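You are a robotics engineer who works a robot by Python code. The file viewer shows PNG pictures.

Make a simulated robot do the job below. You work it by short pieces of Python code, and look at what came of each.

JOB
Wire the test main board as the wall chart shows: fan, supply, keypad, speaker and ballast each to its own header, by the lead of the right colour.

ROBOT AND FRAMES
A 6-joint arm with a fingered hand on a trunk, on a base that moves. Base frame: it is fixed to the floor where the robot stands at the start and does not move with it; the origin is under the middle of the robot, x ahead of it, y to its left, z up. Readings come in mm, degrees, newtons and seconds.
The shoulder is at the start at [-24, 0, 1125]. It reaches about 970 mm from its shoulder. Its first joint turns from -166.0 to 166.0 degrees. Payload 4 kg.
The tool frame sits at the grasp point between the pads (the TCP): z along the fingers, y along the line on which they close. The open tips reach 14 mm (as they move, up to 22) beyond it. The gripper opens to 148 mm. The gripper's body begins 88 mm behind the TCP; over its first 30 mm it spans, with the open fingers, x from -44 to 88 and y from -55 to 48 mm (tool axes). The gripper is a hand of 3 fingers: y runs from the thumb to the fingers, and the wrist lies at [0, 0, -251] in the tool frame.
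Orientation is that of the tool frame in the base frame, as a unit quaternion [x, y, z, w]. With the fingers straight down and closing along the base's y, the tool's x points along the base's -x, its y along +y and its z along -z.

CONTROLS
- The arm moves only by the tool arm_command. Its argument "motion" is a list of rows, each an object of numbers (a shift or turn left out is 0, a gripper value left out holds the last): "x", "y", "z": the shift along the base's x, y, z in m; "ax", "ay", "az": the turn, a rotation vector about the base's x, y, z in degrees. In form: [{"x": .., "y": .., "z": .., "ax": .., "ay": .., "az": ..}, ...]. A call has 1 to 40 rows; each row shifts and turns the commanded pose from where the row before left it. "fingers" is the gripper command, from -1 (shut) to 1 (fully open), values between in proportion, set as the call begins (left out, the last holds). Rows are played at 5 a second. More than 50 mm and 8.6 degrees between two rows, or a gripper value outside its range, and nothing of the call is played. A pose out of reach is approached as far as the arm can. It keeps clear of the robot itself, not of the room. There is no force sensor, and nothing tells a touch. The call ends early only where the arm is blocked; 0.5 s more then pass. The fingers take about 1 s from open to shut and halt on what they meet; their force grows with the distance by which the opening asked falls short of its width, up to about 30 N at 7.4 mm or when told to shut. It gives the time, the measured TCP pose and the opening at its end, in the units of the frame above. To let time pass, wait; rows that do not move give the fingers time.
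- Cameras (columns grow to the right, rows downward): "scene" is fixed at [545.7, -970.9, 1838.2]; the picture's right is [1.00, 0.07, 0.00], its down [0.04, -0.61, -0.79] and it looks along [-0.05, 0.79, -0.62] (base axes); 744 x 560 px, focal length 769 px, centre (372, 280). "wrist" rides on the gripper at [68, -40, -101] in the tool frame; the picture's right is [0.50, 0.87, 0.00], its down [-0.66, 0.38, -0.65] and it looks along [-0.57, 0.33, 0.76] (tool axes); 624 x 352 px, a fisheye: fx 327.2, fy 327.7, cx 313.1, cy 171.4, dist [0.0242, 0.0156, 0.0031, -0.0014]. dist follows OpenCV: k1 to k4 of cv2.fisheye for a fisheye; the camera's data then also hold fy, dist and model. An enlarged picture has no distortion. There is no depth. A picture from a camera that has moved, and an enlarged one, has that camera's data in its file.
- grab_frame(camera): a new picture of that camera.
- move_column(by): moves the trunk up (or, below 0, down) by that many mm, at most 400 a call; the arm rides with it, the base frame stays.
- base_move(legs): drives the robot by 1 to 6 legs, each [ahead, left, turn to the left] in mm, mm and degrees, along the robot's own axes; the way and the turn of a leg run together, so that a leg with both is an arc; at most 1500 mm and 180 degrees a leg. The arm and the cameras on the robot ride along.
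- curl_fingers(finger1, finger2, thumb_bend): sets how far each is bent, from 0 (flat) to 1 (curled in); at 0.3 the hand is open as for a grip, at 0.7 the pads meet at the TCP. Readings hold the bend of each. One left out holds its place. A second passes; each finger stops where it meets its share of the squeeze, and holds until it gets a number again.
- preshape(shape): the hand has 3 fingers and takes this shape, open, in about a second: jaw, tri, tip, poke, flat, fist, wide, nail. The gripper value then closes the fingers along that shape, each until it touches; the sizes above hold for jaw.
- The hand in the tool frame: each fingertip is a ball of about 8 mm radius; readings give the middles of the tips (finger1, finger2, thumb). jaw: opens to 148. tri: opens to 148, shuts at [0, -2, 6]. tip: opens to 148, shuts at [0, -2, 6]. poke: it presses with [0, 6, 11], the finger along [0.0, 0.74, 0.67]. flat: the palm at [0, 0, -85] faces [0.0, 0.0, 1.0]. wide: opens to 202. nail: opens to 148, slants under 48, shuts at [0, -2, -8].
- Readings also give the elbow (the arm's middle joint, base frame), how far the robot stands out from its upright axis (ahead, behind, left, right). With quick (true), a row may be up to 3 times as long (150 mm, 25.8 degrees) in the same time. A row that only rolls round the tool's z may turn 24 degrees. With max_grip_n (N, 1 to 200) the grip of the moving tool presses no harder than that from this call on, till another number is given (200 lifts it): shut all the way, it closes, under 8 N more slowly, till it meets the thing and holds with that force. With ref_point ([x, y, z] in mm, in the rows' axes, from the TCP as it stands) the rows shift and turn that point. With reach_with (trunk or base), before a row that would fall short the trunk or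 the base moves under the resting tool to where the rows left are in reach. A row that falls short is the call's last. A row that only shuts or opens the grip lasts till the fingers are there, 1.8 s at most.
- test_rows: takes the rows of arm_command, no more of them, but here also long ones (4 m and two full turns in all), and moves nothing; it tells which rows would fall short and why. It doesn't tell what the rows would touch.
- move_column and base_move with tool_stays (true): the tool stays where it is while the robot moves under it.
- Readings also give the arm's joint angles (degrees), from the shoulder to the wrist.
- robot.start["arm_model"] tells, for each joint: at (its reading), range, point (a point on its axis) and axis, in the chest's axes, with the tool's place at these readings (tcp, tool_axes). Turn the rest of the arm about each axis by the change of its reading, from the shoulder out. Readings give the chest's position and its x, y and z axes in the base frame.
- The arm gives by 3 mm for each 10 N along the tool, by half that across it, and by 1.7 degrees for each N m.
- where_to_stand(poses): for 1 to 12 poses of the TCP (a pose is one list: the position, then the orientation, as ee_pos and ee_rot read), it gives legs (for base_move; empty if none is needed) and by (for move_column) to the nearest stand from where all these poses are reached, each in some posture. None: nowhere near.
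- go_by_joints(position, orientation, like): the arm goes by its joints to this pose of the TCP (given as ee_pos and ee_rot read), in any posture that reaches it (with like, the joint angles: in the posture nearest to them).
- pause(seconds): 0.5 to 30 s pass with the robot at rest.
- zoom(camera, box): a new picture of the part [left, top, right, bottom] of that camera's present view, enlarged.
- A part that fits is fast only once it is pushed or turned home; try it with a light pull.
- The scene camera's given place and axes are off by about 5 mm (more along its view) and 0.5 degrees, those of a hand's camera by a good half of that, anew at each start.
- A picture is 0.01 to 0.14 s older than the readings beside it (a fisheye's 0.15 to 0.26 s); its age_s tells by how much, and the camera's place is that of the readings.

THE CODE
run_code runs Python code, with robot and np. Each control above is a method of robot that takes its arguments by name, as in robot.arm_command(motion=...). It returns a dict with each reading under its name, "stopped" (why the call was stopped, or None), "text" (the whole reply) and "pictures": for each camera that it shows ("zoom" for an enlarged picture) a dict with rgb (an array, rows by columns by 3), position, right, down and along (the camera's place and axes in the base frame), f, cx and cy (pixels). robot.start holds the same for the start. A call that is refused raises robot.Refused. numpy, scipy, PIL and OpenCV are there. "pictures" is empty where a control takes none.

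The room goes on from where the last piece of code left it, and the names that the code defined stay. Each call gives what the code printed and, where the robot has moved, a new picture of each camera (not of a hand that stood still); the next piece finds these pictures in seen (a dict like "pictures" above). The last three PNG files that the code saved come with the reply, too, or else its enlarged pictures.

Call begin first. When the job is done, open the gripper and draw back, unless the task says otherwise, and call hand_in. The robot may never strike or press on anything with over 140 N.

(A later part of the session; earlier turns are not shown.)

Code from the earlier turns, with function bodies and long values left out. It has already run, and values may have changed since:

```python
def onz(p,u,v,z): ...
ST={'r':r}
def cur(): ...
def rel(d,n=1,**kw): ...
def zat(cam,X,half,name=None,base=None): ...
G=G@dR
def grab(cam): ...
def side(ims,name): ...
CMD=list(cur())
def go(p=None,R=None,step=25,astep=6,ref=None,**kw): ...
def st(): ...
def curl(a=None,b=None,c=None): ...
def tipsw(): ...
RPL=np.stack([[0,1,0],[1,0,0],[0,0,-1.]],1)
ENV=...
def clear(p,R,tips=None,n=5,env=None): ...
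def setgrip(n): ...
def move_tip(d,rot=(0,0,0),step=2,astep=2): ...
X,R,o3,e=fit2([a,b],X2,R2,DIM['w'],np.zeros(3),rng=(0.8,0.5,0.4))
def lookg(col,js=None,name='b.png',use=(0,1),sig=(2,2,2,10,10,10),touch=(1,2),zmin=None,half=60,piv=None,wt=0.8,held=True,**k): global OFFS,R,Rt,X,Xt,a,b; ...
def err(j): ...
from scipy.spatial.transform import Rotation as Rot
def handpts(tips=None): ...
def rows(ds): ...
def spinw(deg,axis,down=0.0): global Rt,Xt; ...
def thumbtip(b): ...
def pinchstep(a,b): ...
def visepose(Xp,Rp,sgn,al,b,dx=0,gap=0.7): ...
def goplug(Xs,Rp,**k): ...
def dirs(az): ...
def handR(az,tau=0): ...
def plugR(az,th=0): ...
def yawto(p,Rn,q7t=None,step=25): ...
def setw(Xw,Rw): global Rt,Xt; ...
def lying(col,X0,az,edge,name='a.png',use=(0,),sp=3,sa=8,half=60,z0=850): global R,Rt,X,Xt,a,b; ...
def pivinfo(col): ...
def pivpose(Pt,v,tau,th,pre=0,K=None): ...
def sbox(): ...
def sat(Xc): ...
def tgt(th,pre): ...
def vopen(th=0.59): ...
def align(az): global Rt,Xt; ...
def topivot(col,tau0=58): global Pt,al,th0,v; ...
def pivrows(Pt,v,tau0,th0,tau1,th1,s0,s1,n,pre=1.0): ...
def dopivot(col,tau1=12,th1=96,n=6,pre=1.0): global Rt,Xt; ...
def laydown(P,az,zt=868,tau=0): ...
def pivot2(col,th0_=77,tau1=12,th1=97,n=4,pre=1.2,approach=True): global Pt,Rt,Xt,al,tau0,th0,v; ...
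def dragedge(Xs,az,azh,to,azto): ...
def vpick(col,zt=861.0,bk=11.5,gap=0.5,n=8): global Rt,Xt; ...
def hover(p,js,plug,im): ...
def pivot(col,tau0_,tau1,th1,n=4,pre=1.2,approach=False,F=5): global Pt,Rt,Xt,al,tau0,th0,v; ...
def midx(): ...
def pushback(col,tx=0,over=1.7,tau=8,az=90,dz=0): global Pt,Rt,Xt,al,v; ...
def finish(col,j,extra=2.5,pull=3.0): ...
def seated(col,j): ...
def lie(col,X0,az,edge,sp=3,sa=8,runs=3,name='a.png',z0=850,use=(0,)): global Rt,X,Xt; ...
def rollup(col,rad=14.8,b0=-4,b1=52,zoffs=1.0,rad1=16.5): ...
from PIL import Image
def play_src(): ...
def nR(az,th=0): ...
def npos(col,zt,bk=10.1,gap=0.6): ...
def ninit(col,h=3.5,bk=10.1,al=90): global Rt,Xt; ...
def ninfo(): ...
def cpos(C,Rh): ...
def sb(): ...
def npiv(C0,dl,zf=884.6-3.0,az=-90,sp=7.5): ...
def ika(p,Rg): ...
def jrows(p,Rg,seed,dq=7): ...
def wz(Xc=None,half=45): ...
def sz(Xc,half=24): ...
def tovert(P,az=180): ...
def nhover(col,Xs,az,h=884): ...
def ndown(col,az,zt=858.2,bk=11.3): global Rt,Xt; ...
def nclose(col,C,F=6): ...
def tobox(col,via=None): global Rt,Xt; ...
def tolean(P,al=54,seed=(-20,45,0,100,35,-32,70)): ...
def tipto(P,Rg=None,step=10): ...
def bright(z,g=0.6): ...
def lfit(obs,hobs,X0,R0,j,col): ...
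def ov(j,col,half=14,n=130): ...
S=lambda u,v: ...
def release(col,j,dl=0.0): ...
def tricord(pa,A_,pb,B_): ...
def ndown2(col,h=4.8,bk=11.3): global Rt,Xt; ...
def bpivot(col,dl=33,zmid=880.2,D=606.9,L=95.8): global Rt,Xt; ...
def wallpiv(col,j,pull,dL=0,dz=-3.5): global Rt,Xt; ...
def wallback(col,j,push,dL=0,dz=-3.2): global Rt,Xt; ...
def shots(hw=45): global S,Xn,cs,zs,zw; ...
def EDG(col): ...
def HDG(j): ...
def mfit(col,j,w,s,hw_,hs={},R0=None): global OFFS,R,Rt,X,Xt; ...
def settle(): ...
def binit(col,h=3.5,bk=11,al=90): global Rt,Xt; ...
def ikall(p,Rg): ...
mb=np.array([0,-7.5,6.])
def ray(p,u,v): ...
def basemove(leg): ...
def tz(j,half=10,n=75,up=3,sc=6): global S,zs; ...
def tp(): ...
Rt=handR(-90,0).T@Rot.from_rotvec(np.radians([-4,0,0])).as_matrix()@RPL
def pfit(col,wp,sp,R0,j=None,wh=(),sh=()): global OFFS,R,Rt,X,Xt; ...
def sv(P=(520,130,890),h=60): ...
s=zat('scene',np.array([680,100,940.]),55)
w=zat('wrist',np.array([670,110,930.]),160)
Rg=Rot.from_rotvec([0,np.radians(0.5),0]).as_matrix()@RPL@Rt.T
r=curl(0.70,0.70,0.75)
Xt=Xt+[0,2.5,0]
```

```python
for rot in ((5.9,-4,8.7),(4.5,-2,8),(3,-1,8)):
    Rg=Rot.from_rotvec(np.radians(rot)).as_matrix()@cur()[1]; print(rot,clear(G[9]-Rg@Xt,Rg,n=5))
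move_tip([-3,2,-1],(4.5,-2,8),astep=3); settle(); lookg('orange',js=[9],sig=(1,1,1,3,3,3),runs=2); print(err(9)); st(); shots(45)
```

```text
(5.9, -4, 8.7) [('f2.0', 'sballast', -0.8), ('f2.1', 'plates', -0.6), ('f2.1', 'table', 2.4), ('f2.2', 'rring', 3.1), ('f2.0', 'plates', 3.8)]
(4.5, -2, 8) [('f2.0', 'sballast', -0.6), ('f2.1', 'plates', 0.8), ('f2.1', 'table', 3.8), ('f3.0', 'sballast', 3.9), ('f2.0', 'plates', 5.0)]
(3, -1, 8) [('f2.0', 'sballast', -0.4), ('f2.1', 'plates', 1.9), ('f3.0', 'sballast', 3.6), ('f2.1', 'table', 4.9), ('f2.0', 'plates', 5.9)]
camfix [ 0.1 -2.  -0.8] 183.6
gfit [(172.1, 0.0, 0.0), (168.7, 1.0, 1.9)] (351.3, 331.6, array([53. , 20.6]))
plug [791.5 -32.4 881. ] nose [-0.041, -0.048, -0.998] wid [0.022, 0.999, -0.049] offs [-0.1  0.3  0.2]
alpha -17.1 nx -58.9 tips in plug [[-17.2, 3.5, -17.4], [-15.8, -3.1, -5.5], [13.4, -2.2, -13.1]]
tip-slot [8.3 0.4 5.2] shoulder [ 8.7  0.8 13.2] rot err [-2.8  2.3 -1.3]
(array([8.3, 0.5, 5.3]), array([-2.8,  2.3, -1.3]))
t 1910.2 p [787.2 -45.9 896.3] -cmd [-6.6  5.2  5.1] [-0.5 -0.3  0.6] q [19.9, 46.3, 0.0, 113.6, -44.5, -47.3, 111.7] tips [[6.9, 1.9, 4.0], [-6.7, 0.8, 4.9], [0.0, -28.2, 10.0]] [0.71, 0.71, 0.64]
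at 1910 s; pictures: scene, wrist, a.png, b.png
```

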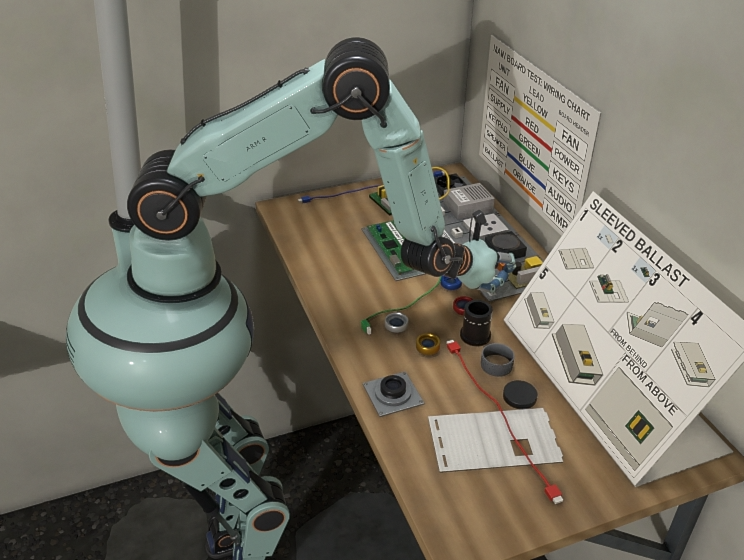

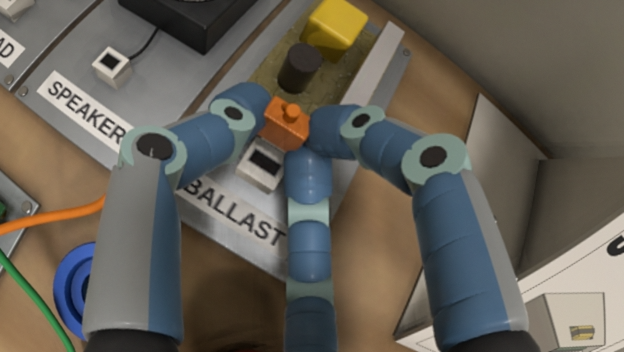

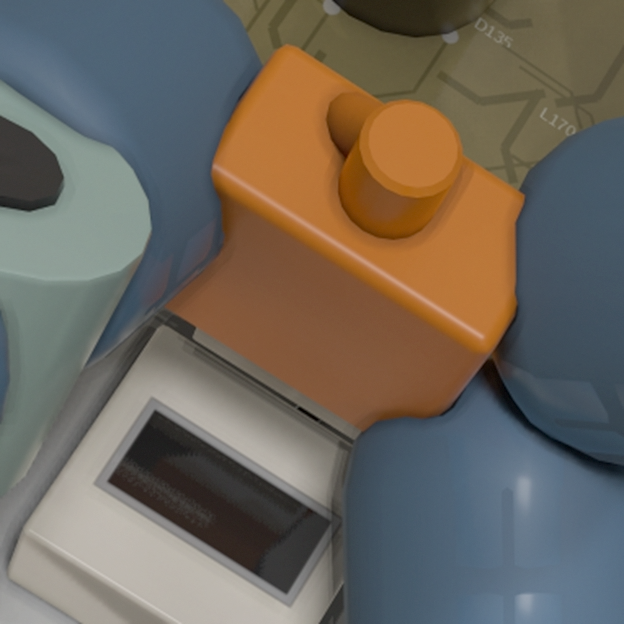

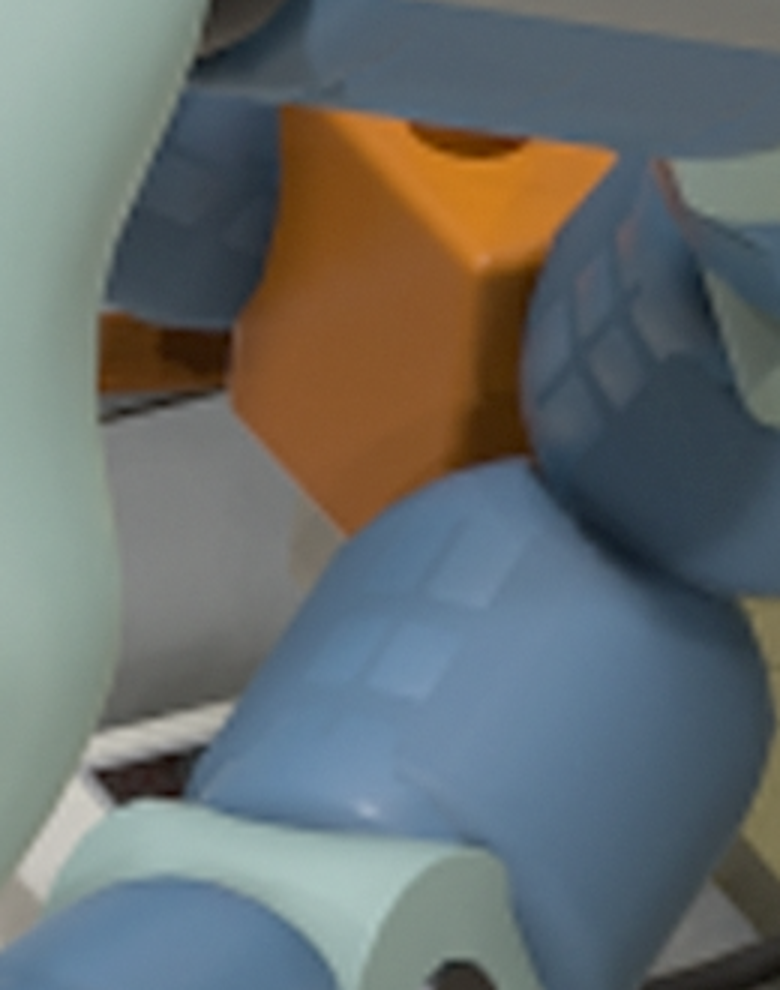

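```python
mfit('orange',9,dict(far=[(297,46),(380,97),(518,194)],left=[(280,52),(216,160)],near=[(232,185),(480,340)],nbot=[(175,314),(352,428)],rsil=[(490,357),(450,405)],tl=[(197,327),(193,337)],tn=[(195,340),(290,398)]),
 dict(nbot=[(235,405),(342,533)],tl=[(300,500),(290,560)],rvert=[(478,280),(455,460)],near=[(345,125),(472,255)]),
 dict(sl=[(157,410),(108,482)],sr=[(333,522),(288,593)],sn=[(115,488),(280,589)],sf=[(165,412),(325,515)],l=[(160,330),(25,528)],n=[(30,537),(150,612)],f=[(175,332),(345,437)]),R0=R); print(err(9))
```

```text
res [ 1.  -0.2  1.8  0.6 -2.8 -0.8 -2.4  0.7  1.2  0.9  1.3 -0.1 -0.2 -0.1 -0.9 -1.3 -0.6 -0.6  0.1  0.7  1.2  0.9 -0.4 -0.7 -0.2 -0.4  0.2 -0.1  0.9  1.   0.5
  0.6  1.1 -1.9 -2.1  0.1  1.8] cam [-0.4 -1.9  0.7  0.1 -0.5 -0.5] sd [0.2 0.1 0.5 0.3 0.3 0.4]
tip-slot [9.2 0.7 6.3] rot [-1.6 -0.4 -0.3]
tips in plug (nominal) [[-19.2, 5.6, -17.1], [-19.2, -2.9, -4.5], [12.8, -5.1, -15.2]] alpha 57.1 x in tool [-0.  -1.   0.2]
(array([9.2, 0.7, 6.3]), array([-1.6, -0.4, -0.3]))
at 1910 s; pictures: none, as the robot has not moved
```

```python
rel([-9.2,-0.6,-2.5],3); settle(); print(cur()[0]-CMD[0]); ims=[wz(G[9]+[0,0,6])]; im2=[]
for dz in (3,2.5):
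    rel([0,0,-dz]); settle(); print(cur()[0]-CMD[0],ST['r']['fingertips']); ims.append(wz(G[9]+[0,0,6])); im2.append(ov(9,'orange',n=170))
side(ims,'a.png'); side(im2,'b.png')
```

```text
[-8.1  3.4  4.4]
[-6.8  4.4  4.7] [[6.9, 1.9, 4.0], [-6.7, 0.8, 4.9], [0.0, -28.2, 10.0]]
[-7.8  3.9  5.8] [[6.9, 1.9, 4.0], [-6.7, 0.8, 4.9], [0.0, -28.2, 10.0]]
at 1914 s; pictures: scene, wrist, a.png, b.png
```

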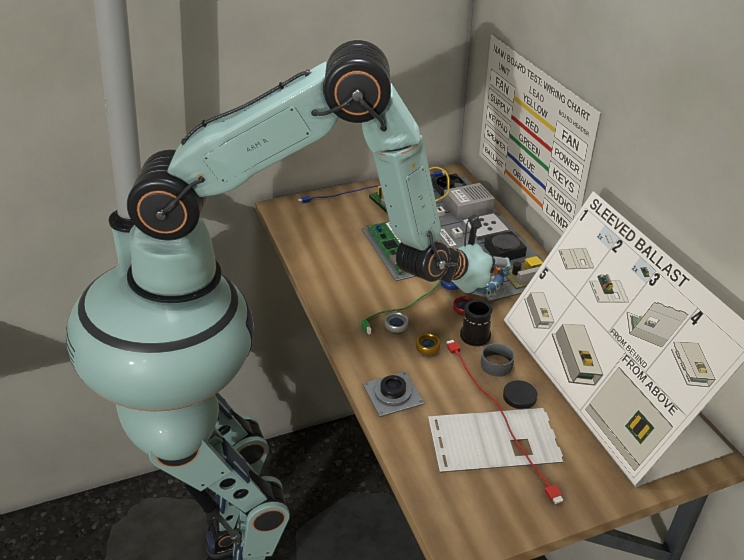

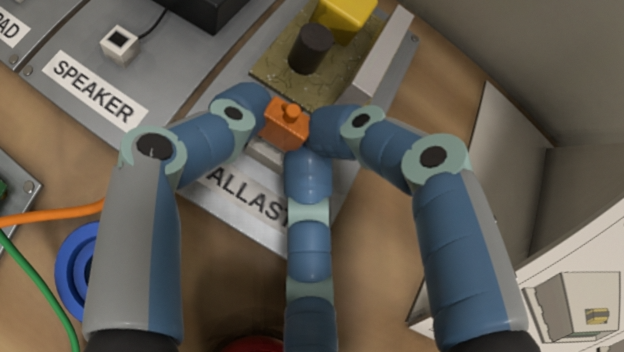

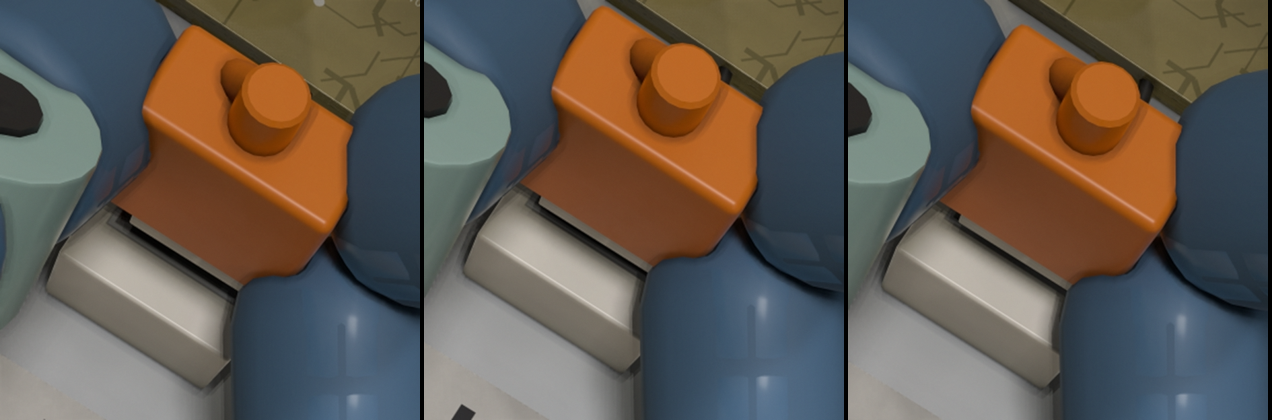

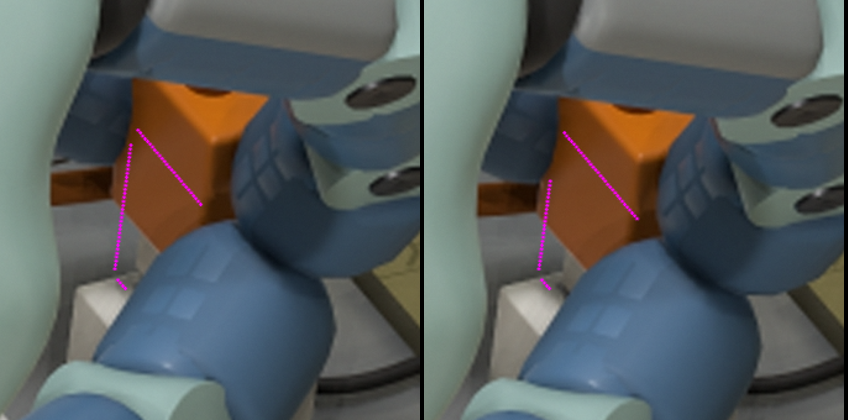

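```python
rel([0.7,0.2,0]); ims=[];im2=[]
for d in ([0,0,-2],[0,0,-2],[-0.5,0,-2]):
    rel(d); settle(); print(cur()[0]-CMD[0],ST['r']['fingertips']); ims.append(wz(G[9]+[0,0,6])); im2.append(ov(9,'orange',n=170))
side(ims,'a.png'); side(im2,'b.png')
```

```text
[-6.7  4.   4.3] [[6.3, 0.0, 4.1], [-6.9, -0.2, 4.3], [-0.4, -27.4, 10.1]]
[-8.   4.2  5.9] [[8.0, -0.2, 4.4], [-5.8, -0.3, 4.0], [-0.4, -27.4, 10.1]]
[-7.4  4.4  6.9] [[8.0, -0.2, 4.4], [-5.7, 0.0, 3.0], [-0.4, -27.4, 10.1]]
at 1918 s; pictures: scene, wrist, a.png, b.png
```

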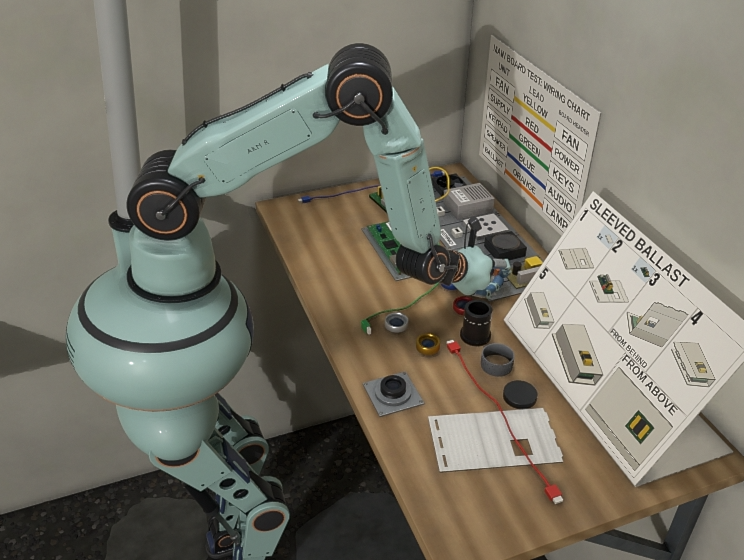

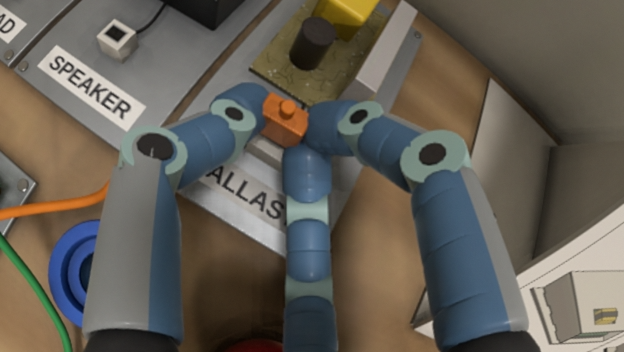

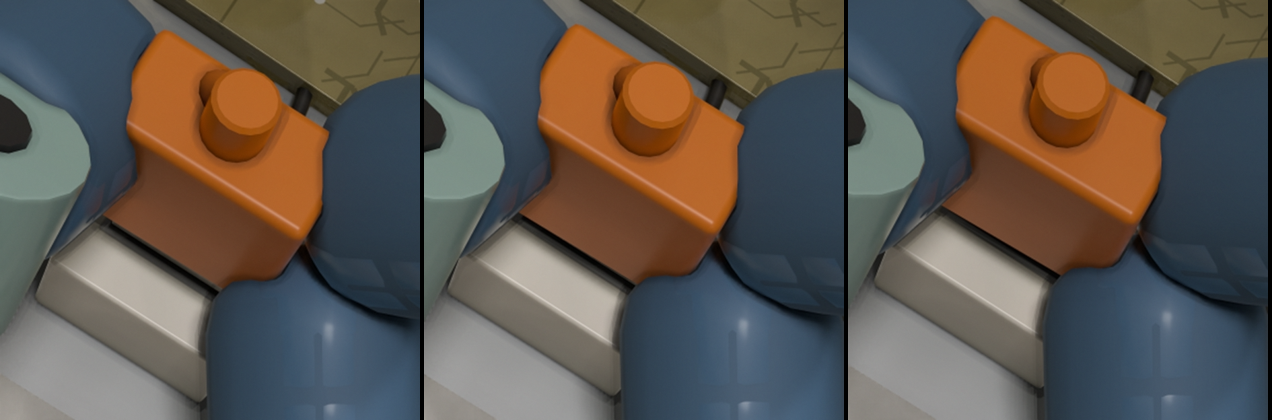

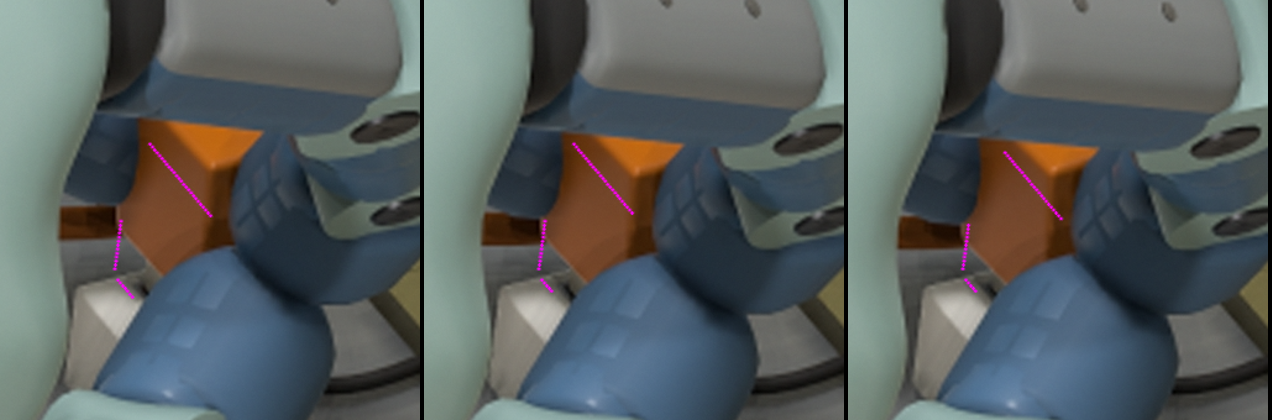

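```python
ims=[];im2=[]
for d in ([0,-1.0,-2],[0,-0.5,-2],):
    rel(d); settle(); print(cur()[0]-CMD[0],ST['r']['fingertips']); ims.append(wz(G[9]+[0,0,6])); im2.append(ov(9,'orange',n=170))
side(ims,'a.png'); side(im2,'b.png')
```

```text
[-7.3  5.   7.5] [[8.0, -0.2, 4.4], [-4.5, -0.1, 3.3], [-0.4, -27.4, 10.1]]
[-7.7  4.7  7.5] [[8.0, -0.2, 4.4], [-4.9, -0.6, 3.2], [-0.4, -27.4, 10.1]]
at 1920 s; pictures: scene, wrist, a.png, b.png
```

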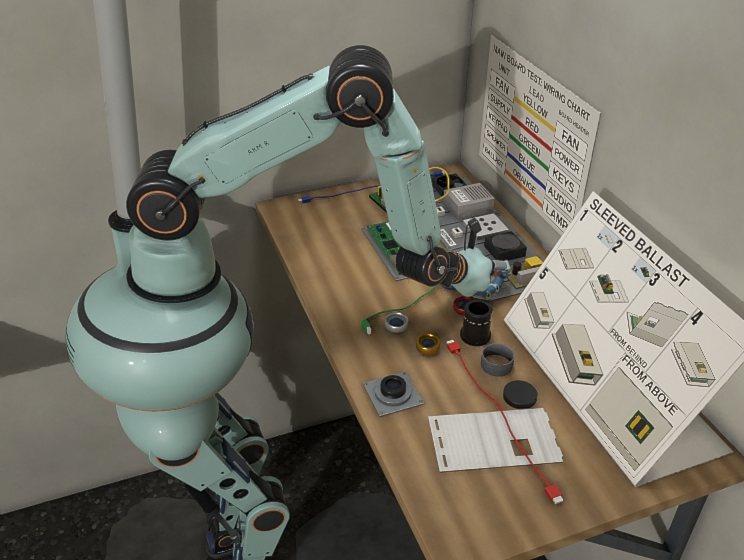

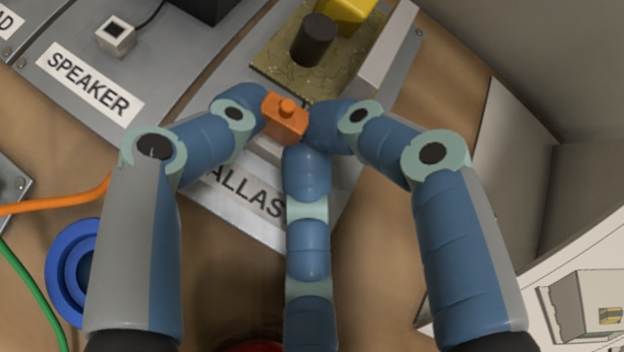

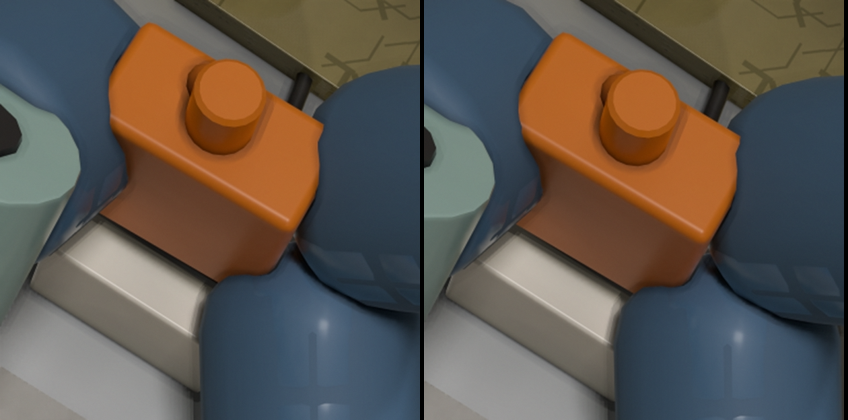

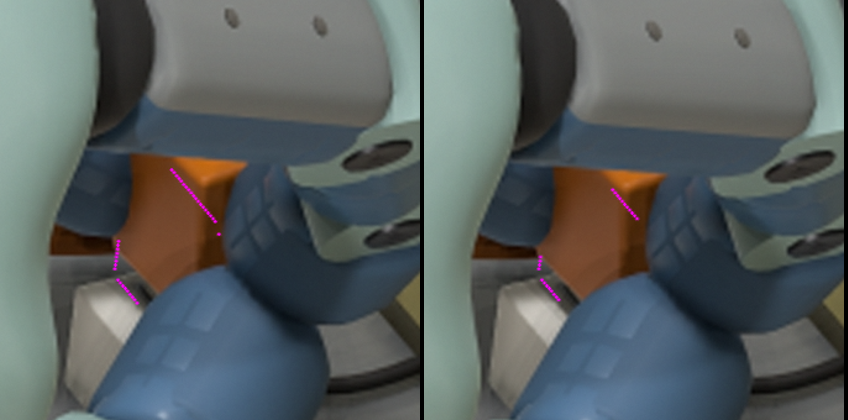

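```python
ims=[];im2=[]
for d in ([0.4,-2.0,-0.5],[0.3,-1.2,-1.5],):
    rel(d); settle(); print(cur()[0]-CMD[0],ST['r']['fingertips']); ims.append(wz(G[9]+[0,0,6])); im2.append(ov(9,'orange',n=170))
side(ims,'a.png'); side(im2,'b.png')
```

```text
[-6.5  5.4  7.5] [[8.6, -1.0, 4.0], [-4.9, -0.6, 3.2], [-0.3, -28.6, 10.2]]
[-6.4  4.6  7.9] [[9.5, -2.0, 4.0], [-4.8, -2.3, 3.3], [-0.2, -28.0, 11.2]]
at 1922 s; pictures: scene, wrist, a.png, b.png
```

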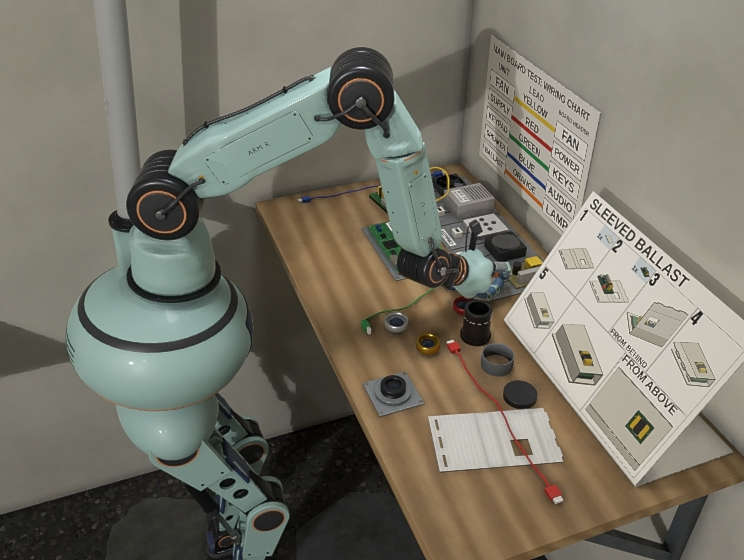

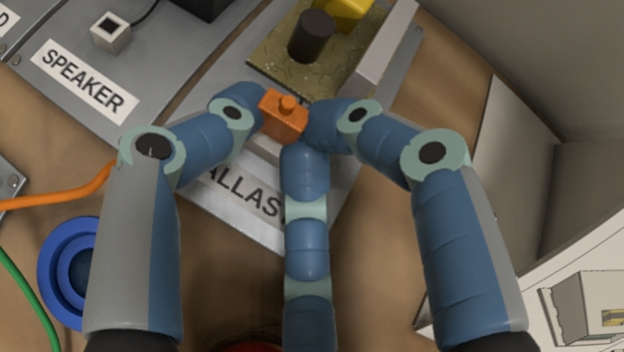

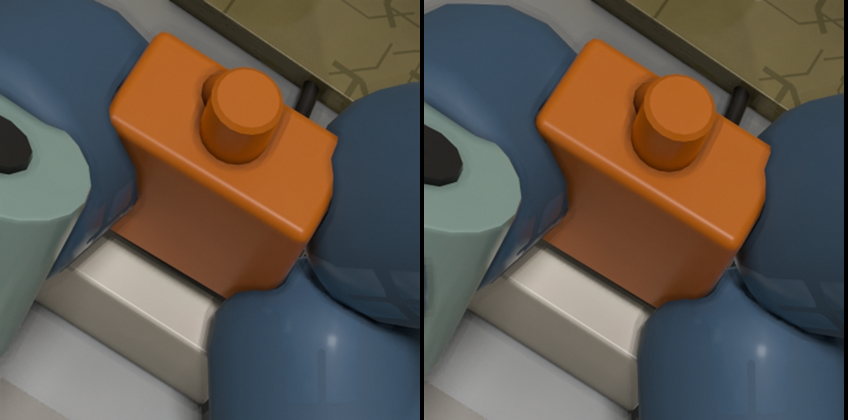

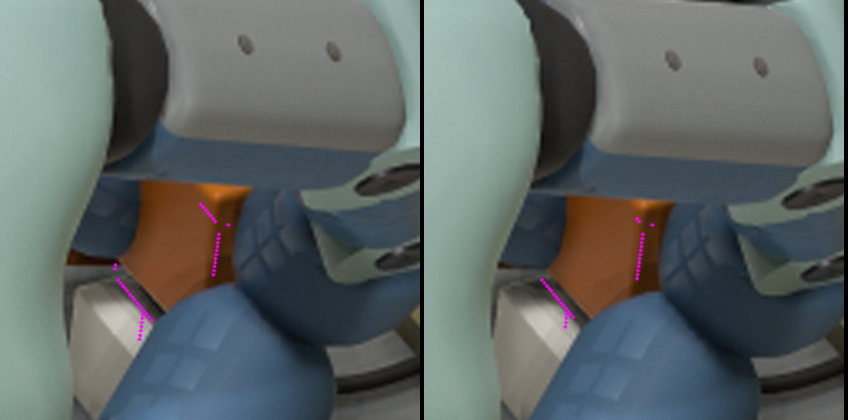

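```python
ims=[]; rel([0,0,2.0],2); r=curl(0.675,0.675,0.555); print(r['fingertips']); ims+=[ov(9,'orange')]
rel([0,1.0,1.5]); go(CMD[0]-CMD[1][:,2]*14+[0,0,8],None,step=4); go(CMD[0]-CMD[1][:,2]*16+[0,0,25],None,step=8); go(CMD[0]+[-5,10,45],None,step=10); settle(); ims+=[ov(9,'orange'),wz(G[9]+[0,0,10],70)]
side(ims,'a.png')
```

```text
[[15.0, 2.0, 5.1], [-13.4, 2.4, 4.5], [0.3, -45.1, 9.4]]
at 1930 s; pictures: scene, wrist, a.png
```

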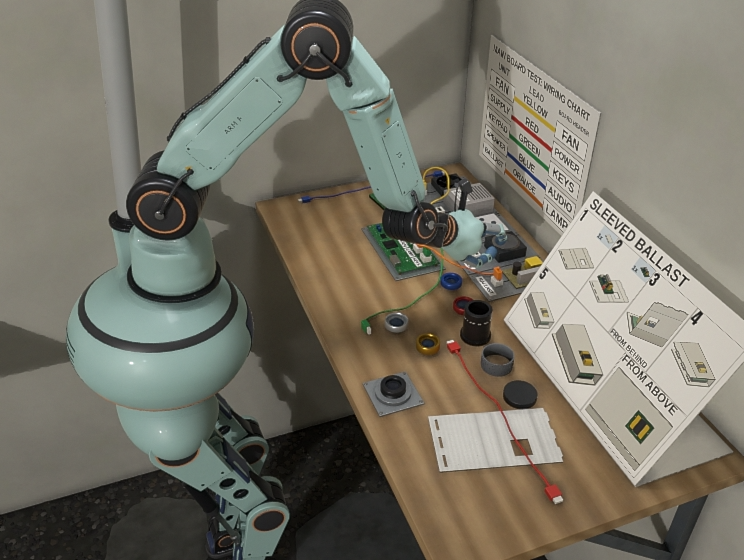

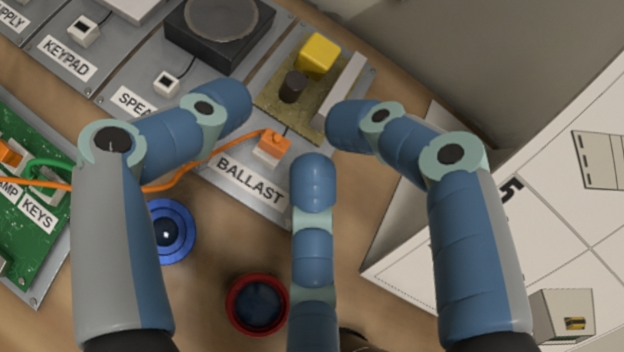

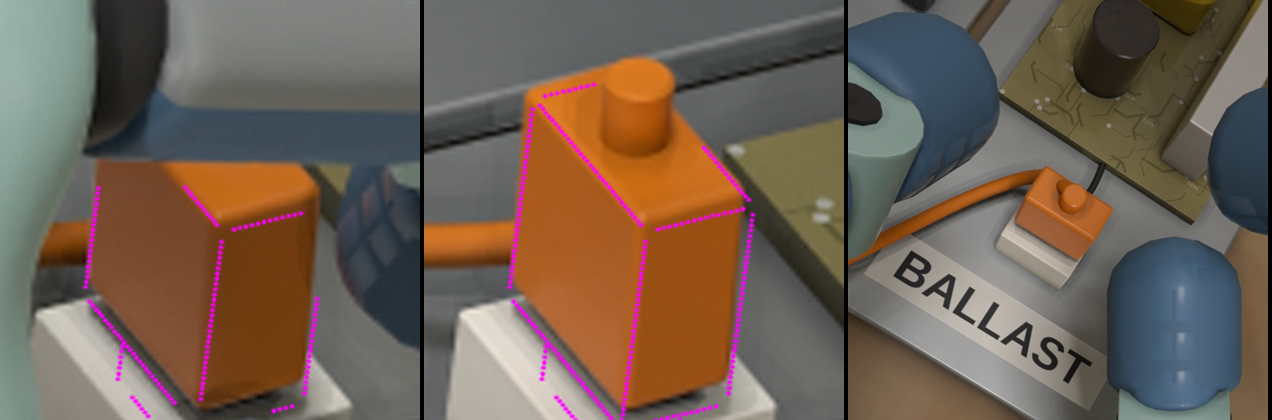

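```python
go([740,10,1020],handR(180,55),step=12,astep=5); tovert([735,10,1020],az=180); go([770,-25,990],handR(-135,0),step=15,astep=7)
setgrip(20); curl(0.66,0.66,0.57); curl(0.70,0.70,0.57); Rg=handR(-90,0); ff=np.array([0,4.7,6]); OFF=np.array([-7.2,4.3,5.2])
go(G[9]+[0,0,45]-OFF,Rg,ref=ff,step=12,astep=7); settle(); setw(G[9]+[0,0,1.2],RPL); lookg('orange',js=[9],sig=(1.5,1.5,1.5,3,3,3),runs=3,held=False); tp(); st()
```

```text
[  6.  21.   0. 131. -10. -33.  95.] [ 5. 31.  0. 86.  1. 57. 84.] 17 path [[746.0, 5.0, 1013.0], [758.0, -7.0, 997.0], [763.0, -14.0, 989.0], [761.0, -16.0, 989.0], [753.0, -12.0, 999.0], [740.0, -3.0, 1018.0]]
None
camfix [1.  0.1 0.3] 58.3
gfit [(318.7, 0.0, 0.0), (318.4, 0.6, 2.4), (311.3, 0.7, 2.7)] (462.7, 439.2, array([ 85.1, 103.4]))
plug [782.6 -33.4 869.5] nose [0.033, 0.022, -0.999] wid [-0.024, 0.999, 0.021] offs [-0.   0.1  0.1]
alpha -2.1 nx 1.1 tips in plug [[7.9, 2.8, -42.8], [-6.9, 2.4, -43.3], [1.9, -35.7, -44.5]]
tip-slot [ 0.  -0.  -6.3] shoulder [-0.2 -0.2  1.6] rot err [ 1.2 -1.9  1.4]
tips nominal in plug [[8.5, 2.7, -43.3], [-6.5, 2.5, -43.6], [1.4, -35.7, -44.6]]
t 1941.4 p [778.2 -32.7 919. ] -cmd [-7.1  4.8  5.4] [0.1 0.2 0.7] q [7.6, 46.5, 0.0, 76.0, 1.0, 52.1, -9.3] tips [[7.0, 4.8, 6.5], [-7.9, 4.6, 6.3], [0.5, -33.6, 6.4]] [0.69, 0.69, 0.56]
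at 1941 s; pictures: scene, wrist, b.png
```

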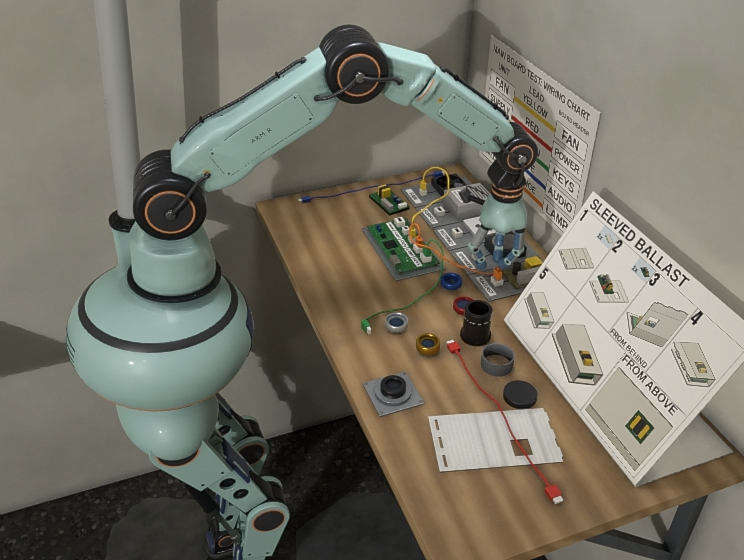

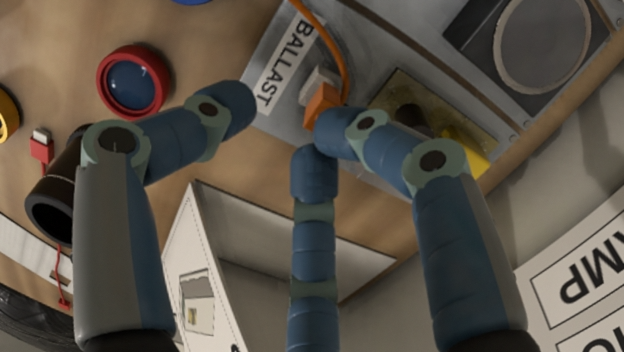

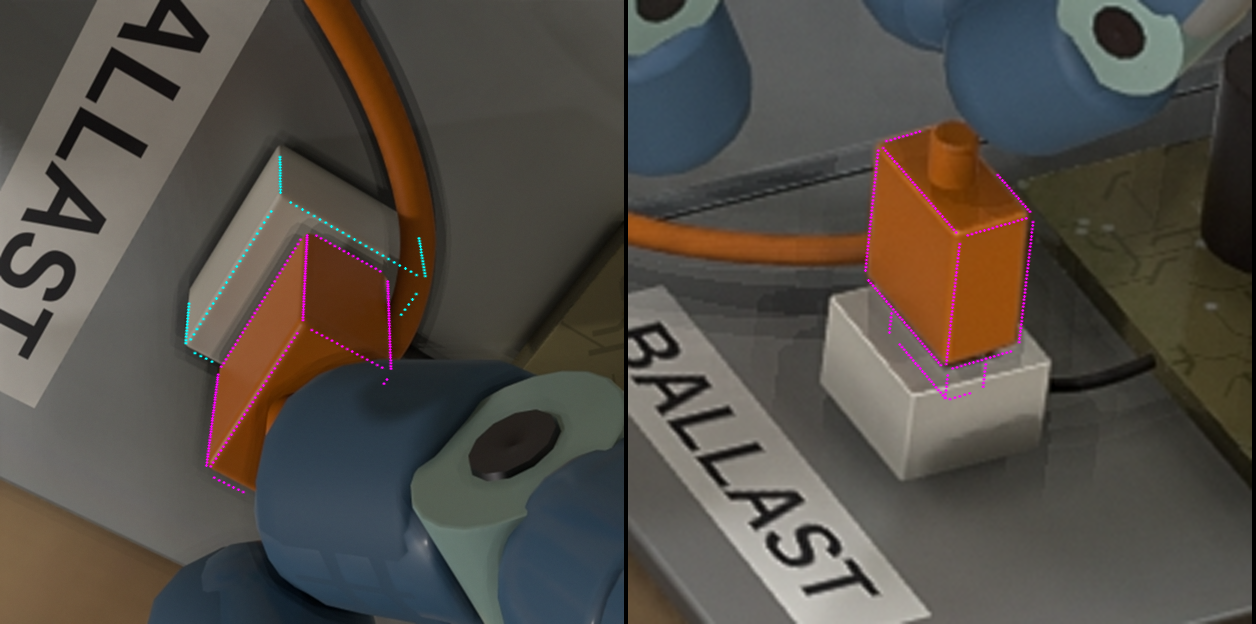

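```python
rel([-1.7,-0.6,-10],3); settle(); print(cur()[0]-CMD[0]); ims=[ov(9,'orange',n=200)]
for dz in (3,3,2.5):
    rel([0,0,-dz]); settle(); d=cur()[0]-CMD[0]; print(d,tipsw()[:2,2],ST['r']['fingertips']); ims.append(ov(9,'orange',n=200))
    if d[2]>8.5: break
side(ims,'a.png')
```

```text
[-6.6  3.1  5.2]
[-7.7  3.6  6.8] [901.5 901.1] [[7.4, 4.1, 5.9], [-7.9, 4.6, 6.3], [0.5, -33.6, 6.4]]
[-7.9  3.1  6.4] [897.6 897.2] [[5.6, 4.4, 6.4], [-6.4, 4.2, 6.8], [0.5, -33.6, 6.4]]
[-6.3  3.6  8.6] [897.3 896.9] [[5.6, 4.4, 6.4], [-6.4, 4.2, 6.8], [0.5, -33.6, 6.4]]
at 1947 s; pictures: scene, wrist, a.png
```

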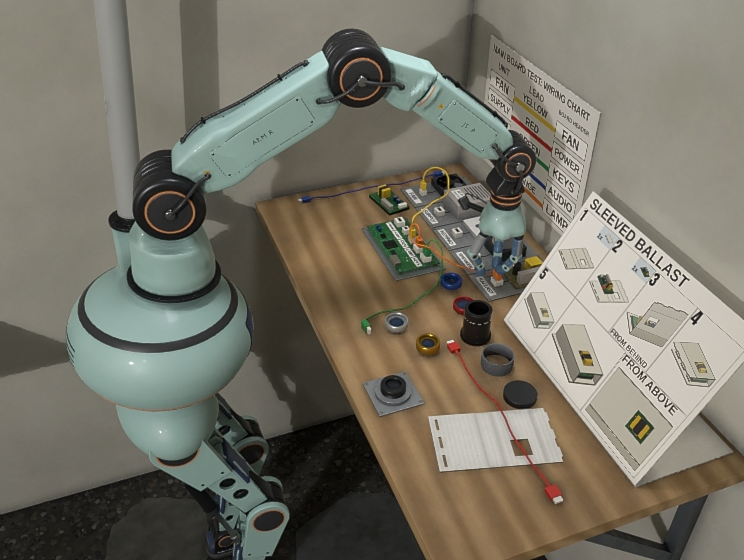

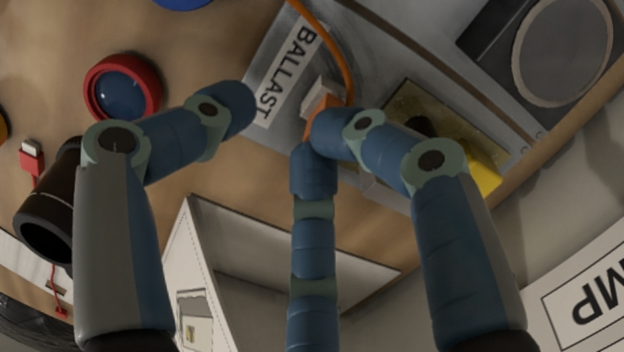

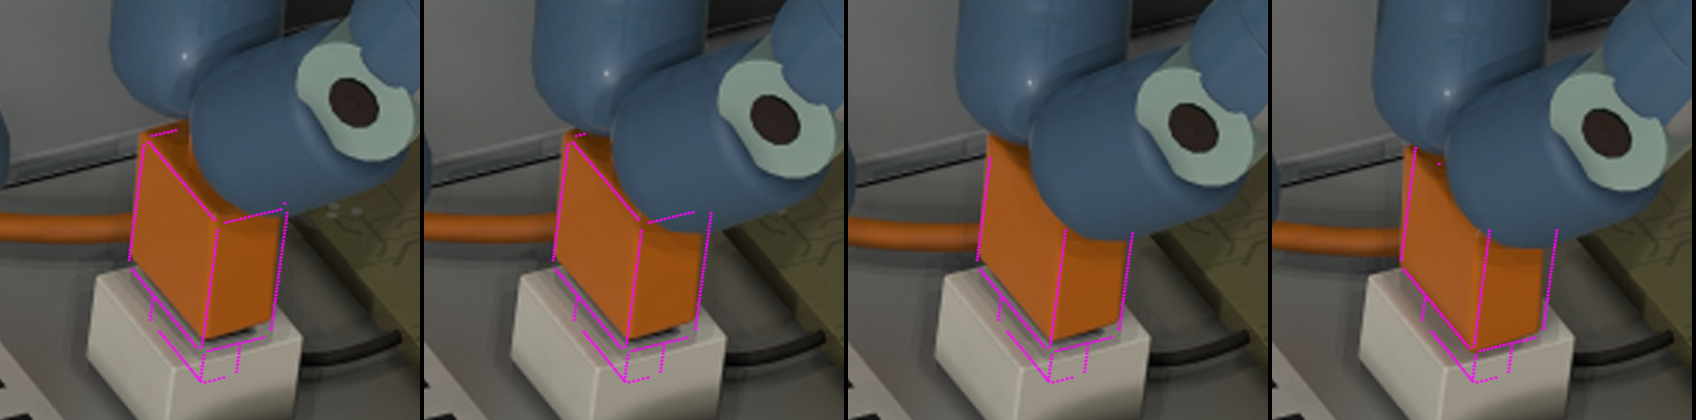

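```python
rel([0,0,20],4); rel([0,10,25],2); settle(); ENV['p9']=(777.8,787.8,-42.8,-23.6,888)
side([ov(9,'orange'),wz(G[9]+[-15,30,5],110)],'a.png'); s=zat('scene',np.array([700,40,890.]),90); Image.fromarray(s['rgb']).save('b.png')
```

```text
at 1949 s; pictures: scene, wrist, a.png, b.png
```

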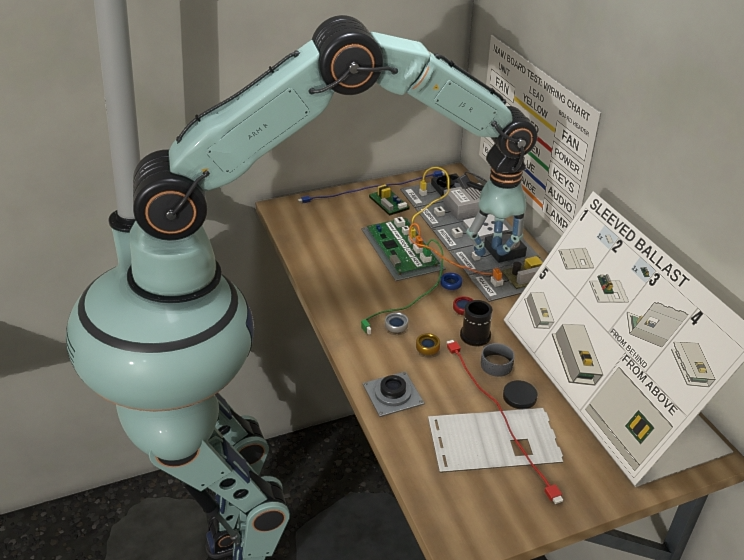

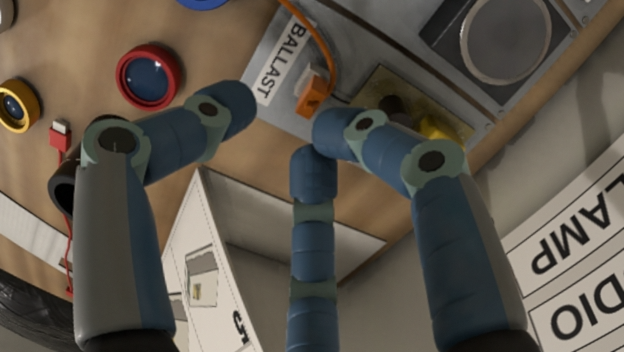

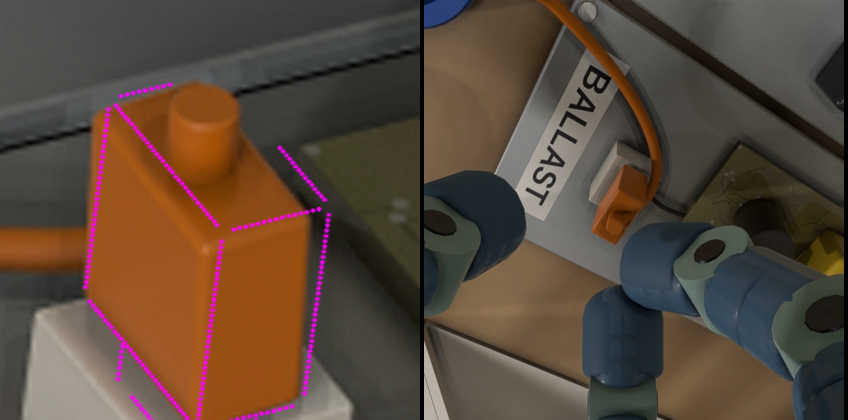

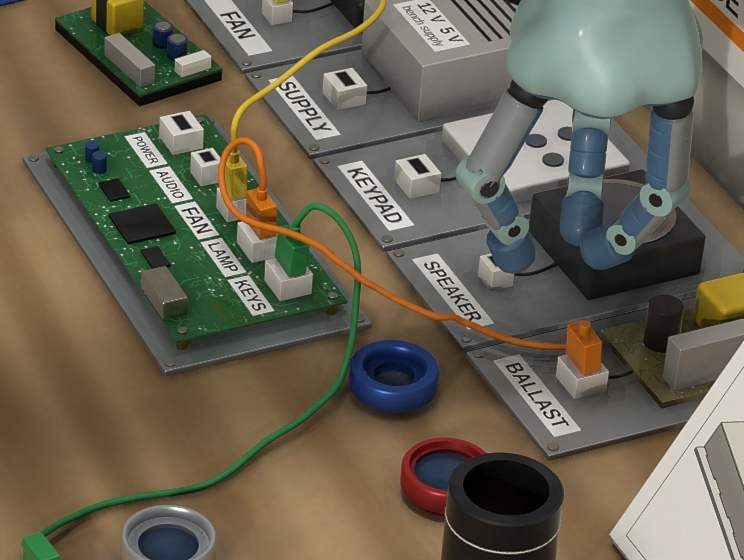

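```python
go(CMD[0]+[0,0,40],None); go([640,-10,1010],None,step=20); go([520,-40,960],handR(-110,0),step=20); curl(0.55,0.55,0.5); settle()
Pg=onz(grab('scene'),366,326,857); print(Pg); s=zat('scene',Pg,45); w=zat('wrist',Pg,110); side([w['rgb'],s['rgb']],'a.png'); st()
```

```text
[480.4 -66.1 857. ]
t 1955.8 p [514.7 -35.6 964.5] -cmd [-5.3  4.4  4.5] [0.1 0.  0.9] q [14.2, 12.6, 0.0, 132.4, 3.0, 29.7, 2.0] tips [[30.4, 17.8, 6.0], [-30.5, 18.5, 6.1], [-0.3, -44.7, 5.6]] [0.55, 0.55, 0.5]
at 1956 s; pictures: scene, wrist, a.png
```

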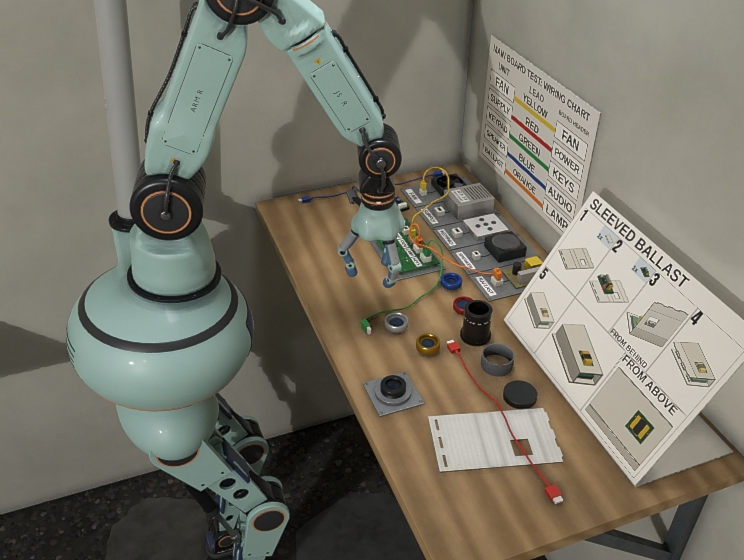

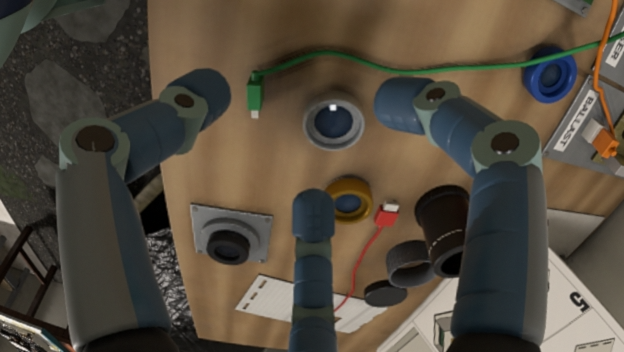

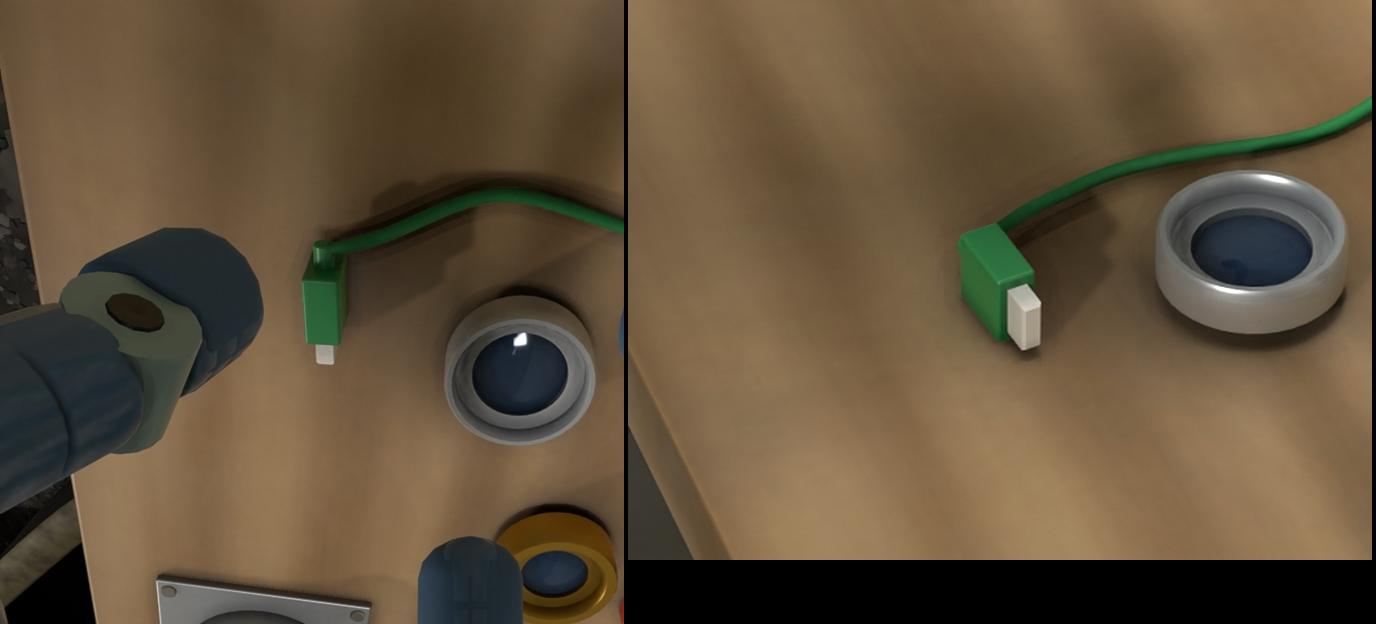

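```python
tipsB=[[7.3,4.7,6],[-7.3,4.7,6],[0,-19,6]]
for nm,C_,Rg in (('pick',[478,-60,861.5],handR(-90,0)),('box',[606.9,95,884.8],handR(-90,-48)),('key',G[7]+[0,0,12],handR(-90,42)),('key+',G[7]+[0,0,12],handR(90,42))):
    p=np.array(C_,float)-Rg@mb; print(nm,ikall(p,Rg),clear(p,Rg,tipsB,n=5))
Pc=onz(w,322,312,869.2); print(Pc); setgrip(6); curl(0.66,0.66,0.57); curl(0.70,0.70,0.57)
X0=Pc+[0,-10,0]; nhover('green',X0,-90,h=895); settle(); X,az=lie('green',X0,-90,True)
```

```text
pick [[19.0, 27.0, 0.0, 137.0, 10.0, 11.0, -29.0]] [('f1.0', 'table', 3.0), ('f2.0', 'table', 3.0), ('f3.0', 'table', 3.0), ('f2.1', 'silver', 5.9), ('f2.0', 'silver', 8.6)]
box [[-28.0, 47.0, 0.0, 103.0, -50.0, 64.0, 66.0]] [('f1.0', 'usb', -1.4), ('f1.1', 'pcb', 2.1), ('f3.0', 'usb', 2.3), ('f1.0', 'pcb', 4.8), ('f2.0', 'usb', 7.6)]
key [[6.0, 58.0, 0.0, 72.0, 50.0, 62.0, -37.0]] [('f2.2', 'speaker', -1.1), ('f2.0', 'skeypad', -0.9), ('f3.0', 'skeypad', 3.6), ('f2.1', 'keypad', 4.4), ('f2.1', 'speaker', 7.4)]
key+ [[-25.0, 65.0, 0.0, 57.0, -41.0, 78.0, -137.0]] [('f2.0', 'skeypad', -0.8), ('f3.0', 'skeypad', 3.6), ('f1.0', 'skeypad', 8.6), ('f2.1', 'plates', 9.9), ('f2.1', 'skeypad', 11.0)]
[477.6 -68.4 869.2]
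gfit [(201.8, 0.0, 0.0), (201.3, 0.0, 0.0), (201.3, 0.0, 0.1)] (290.5, 290.3, array([114.9]))
plug [478.7 -79.9 859.3] nose [0.114, -0.993, 0.023] wid [0.002, -0.023, -1.0] offs [0. 0. 0.]
alpha -102.1 nx -83.9 tips in plug [[-35.9, 21.7, -15.5], [-36.0, 19.9, -1.2], [-36.8, -17.9, -11.3]]
az -83.4 X [478.7 -79.6 859.8] in tool [-10.4 -15.4  41. ] tool-cmd [-6.7  3.7  5. ]
at 1962 s; pictures: scene, wrist, a.png
```

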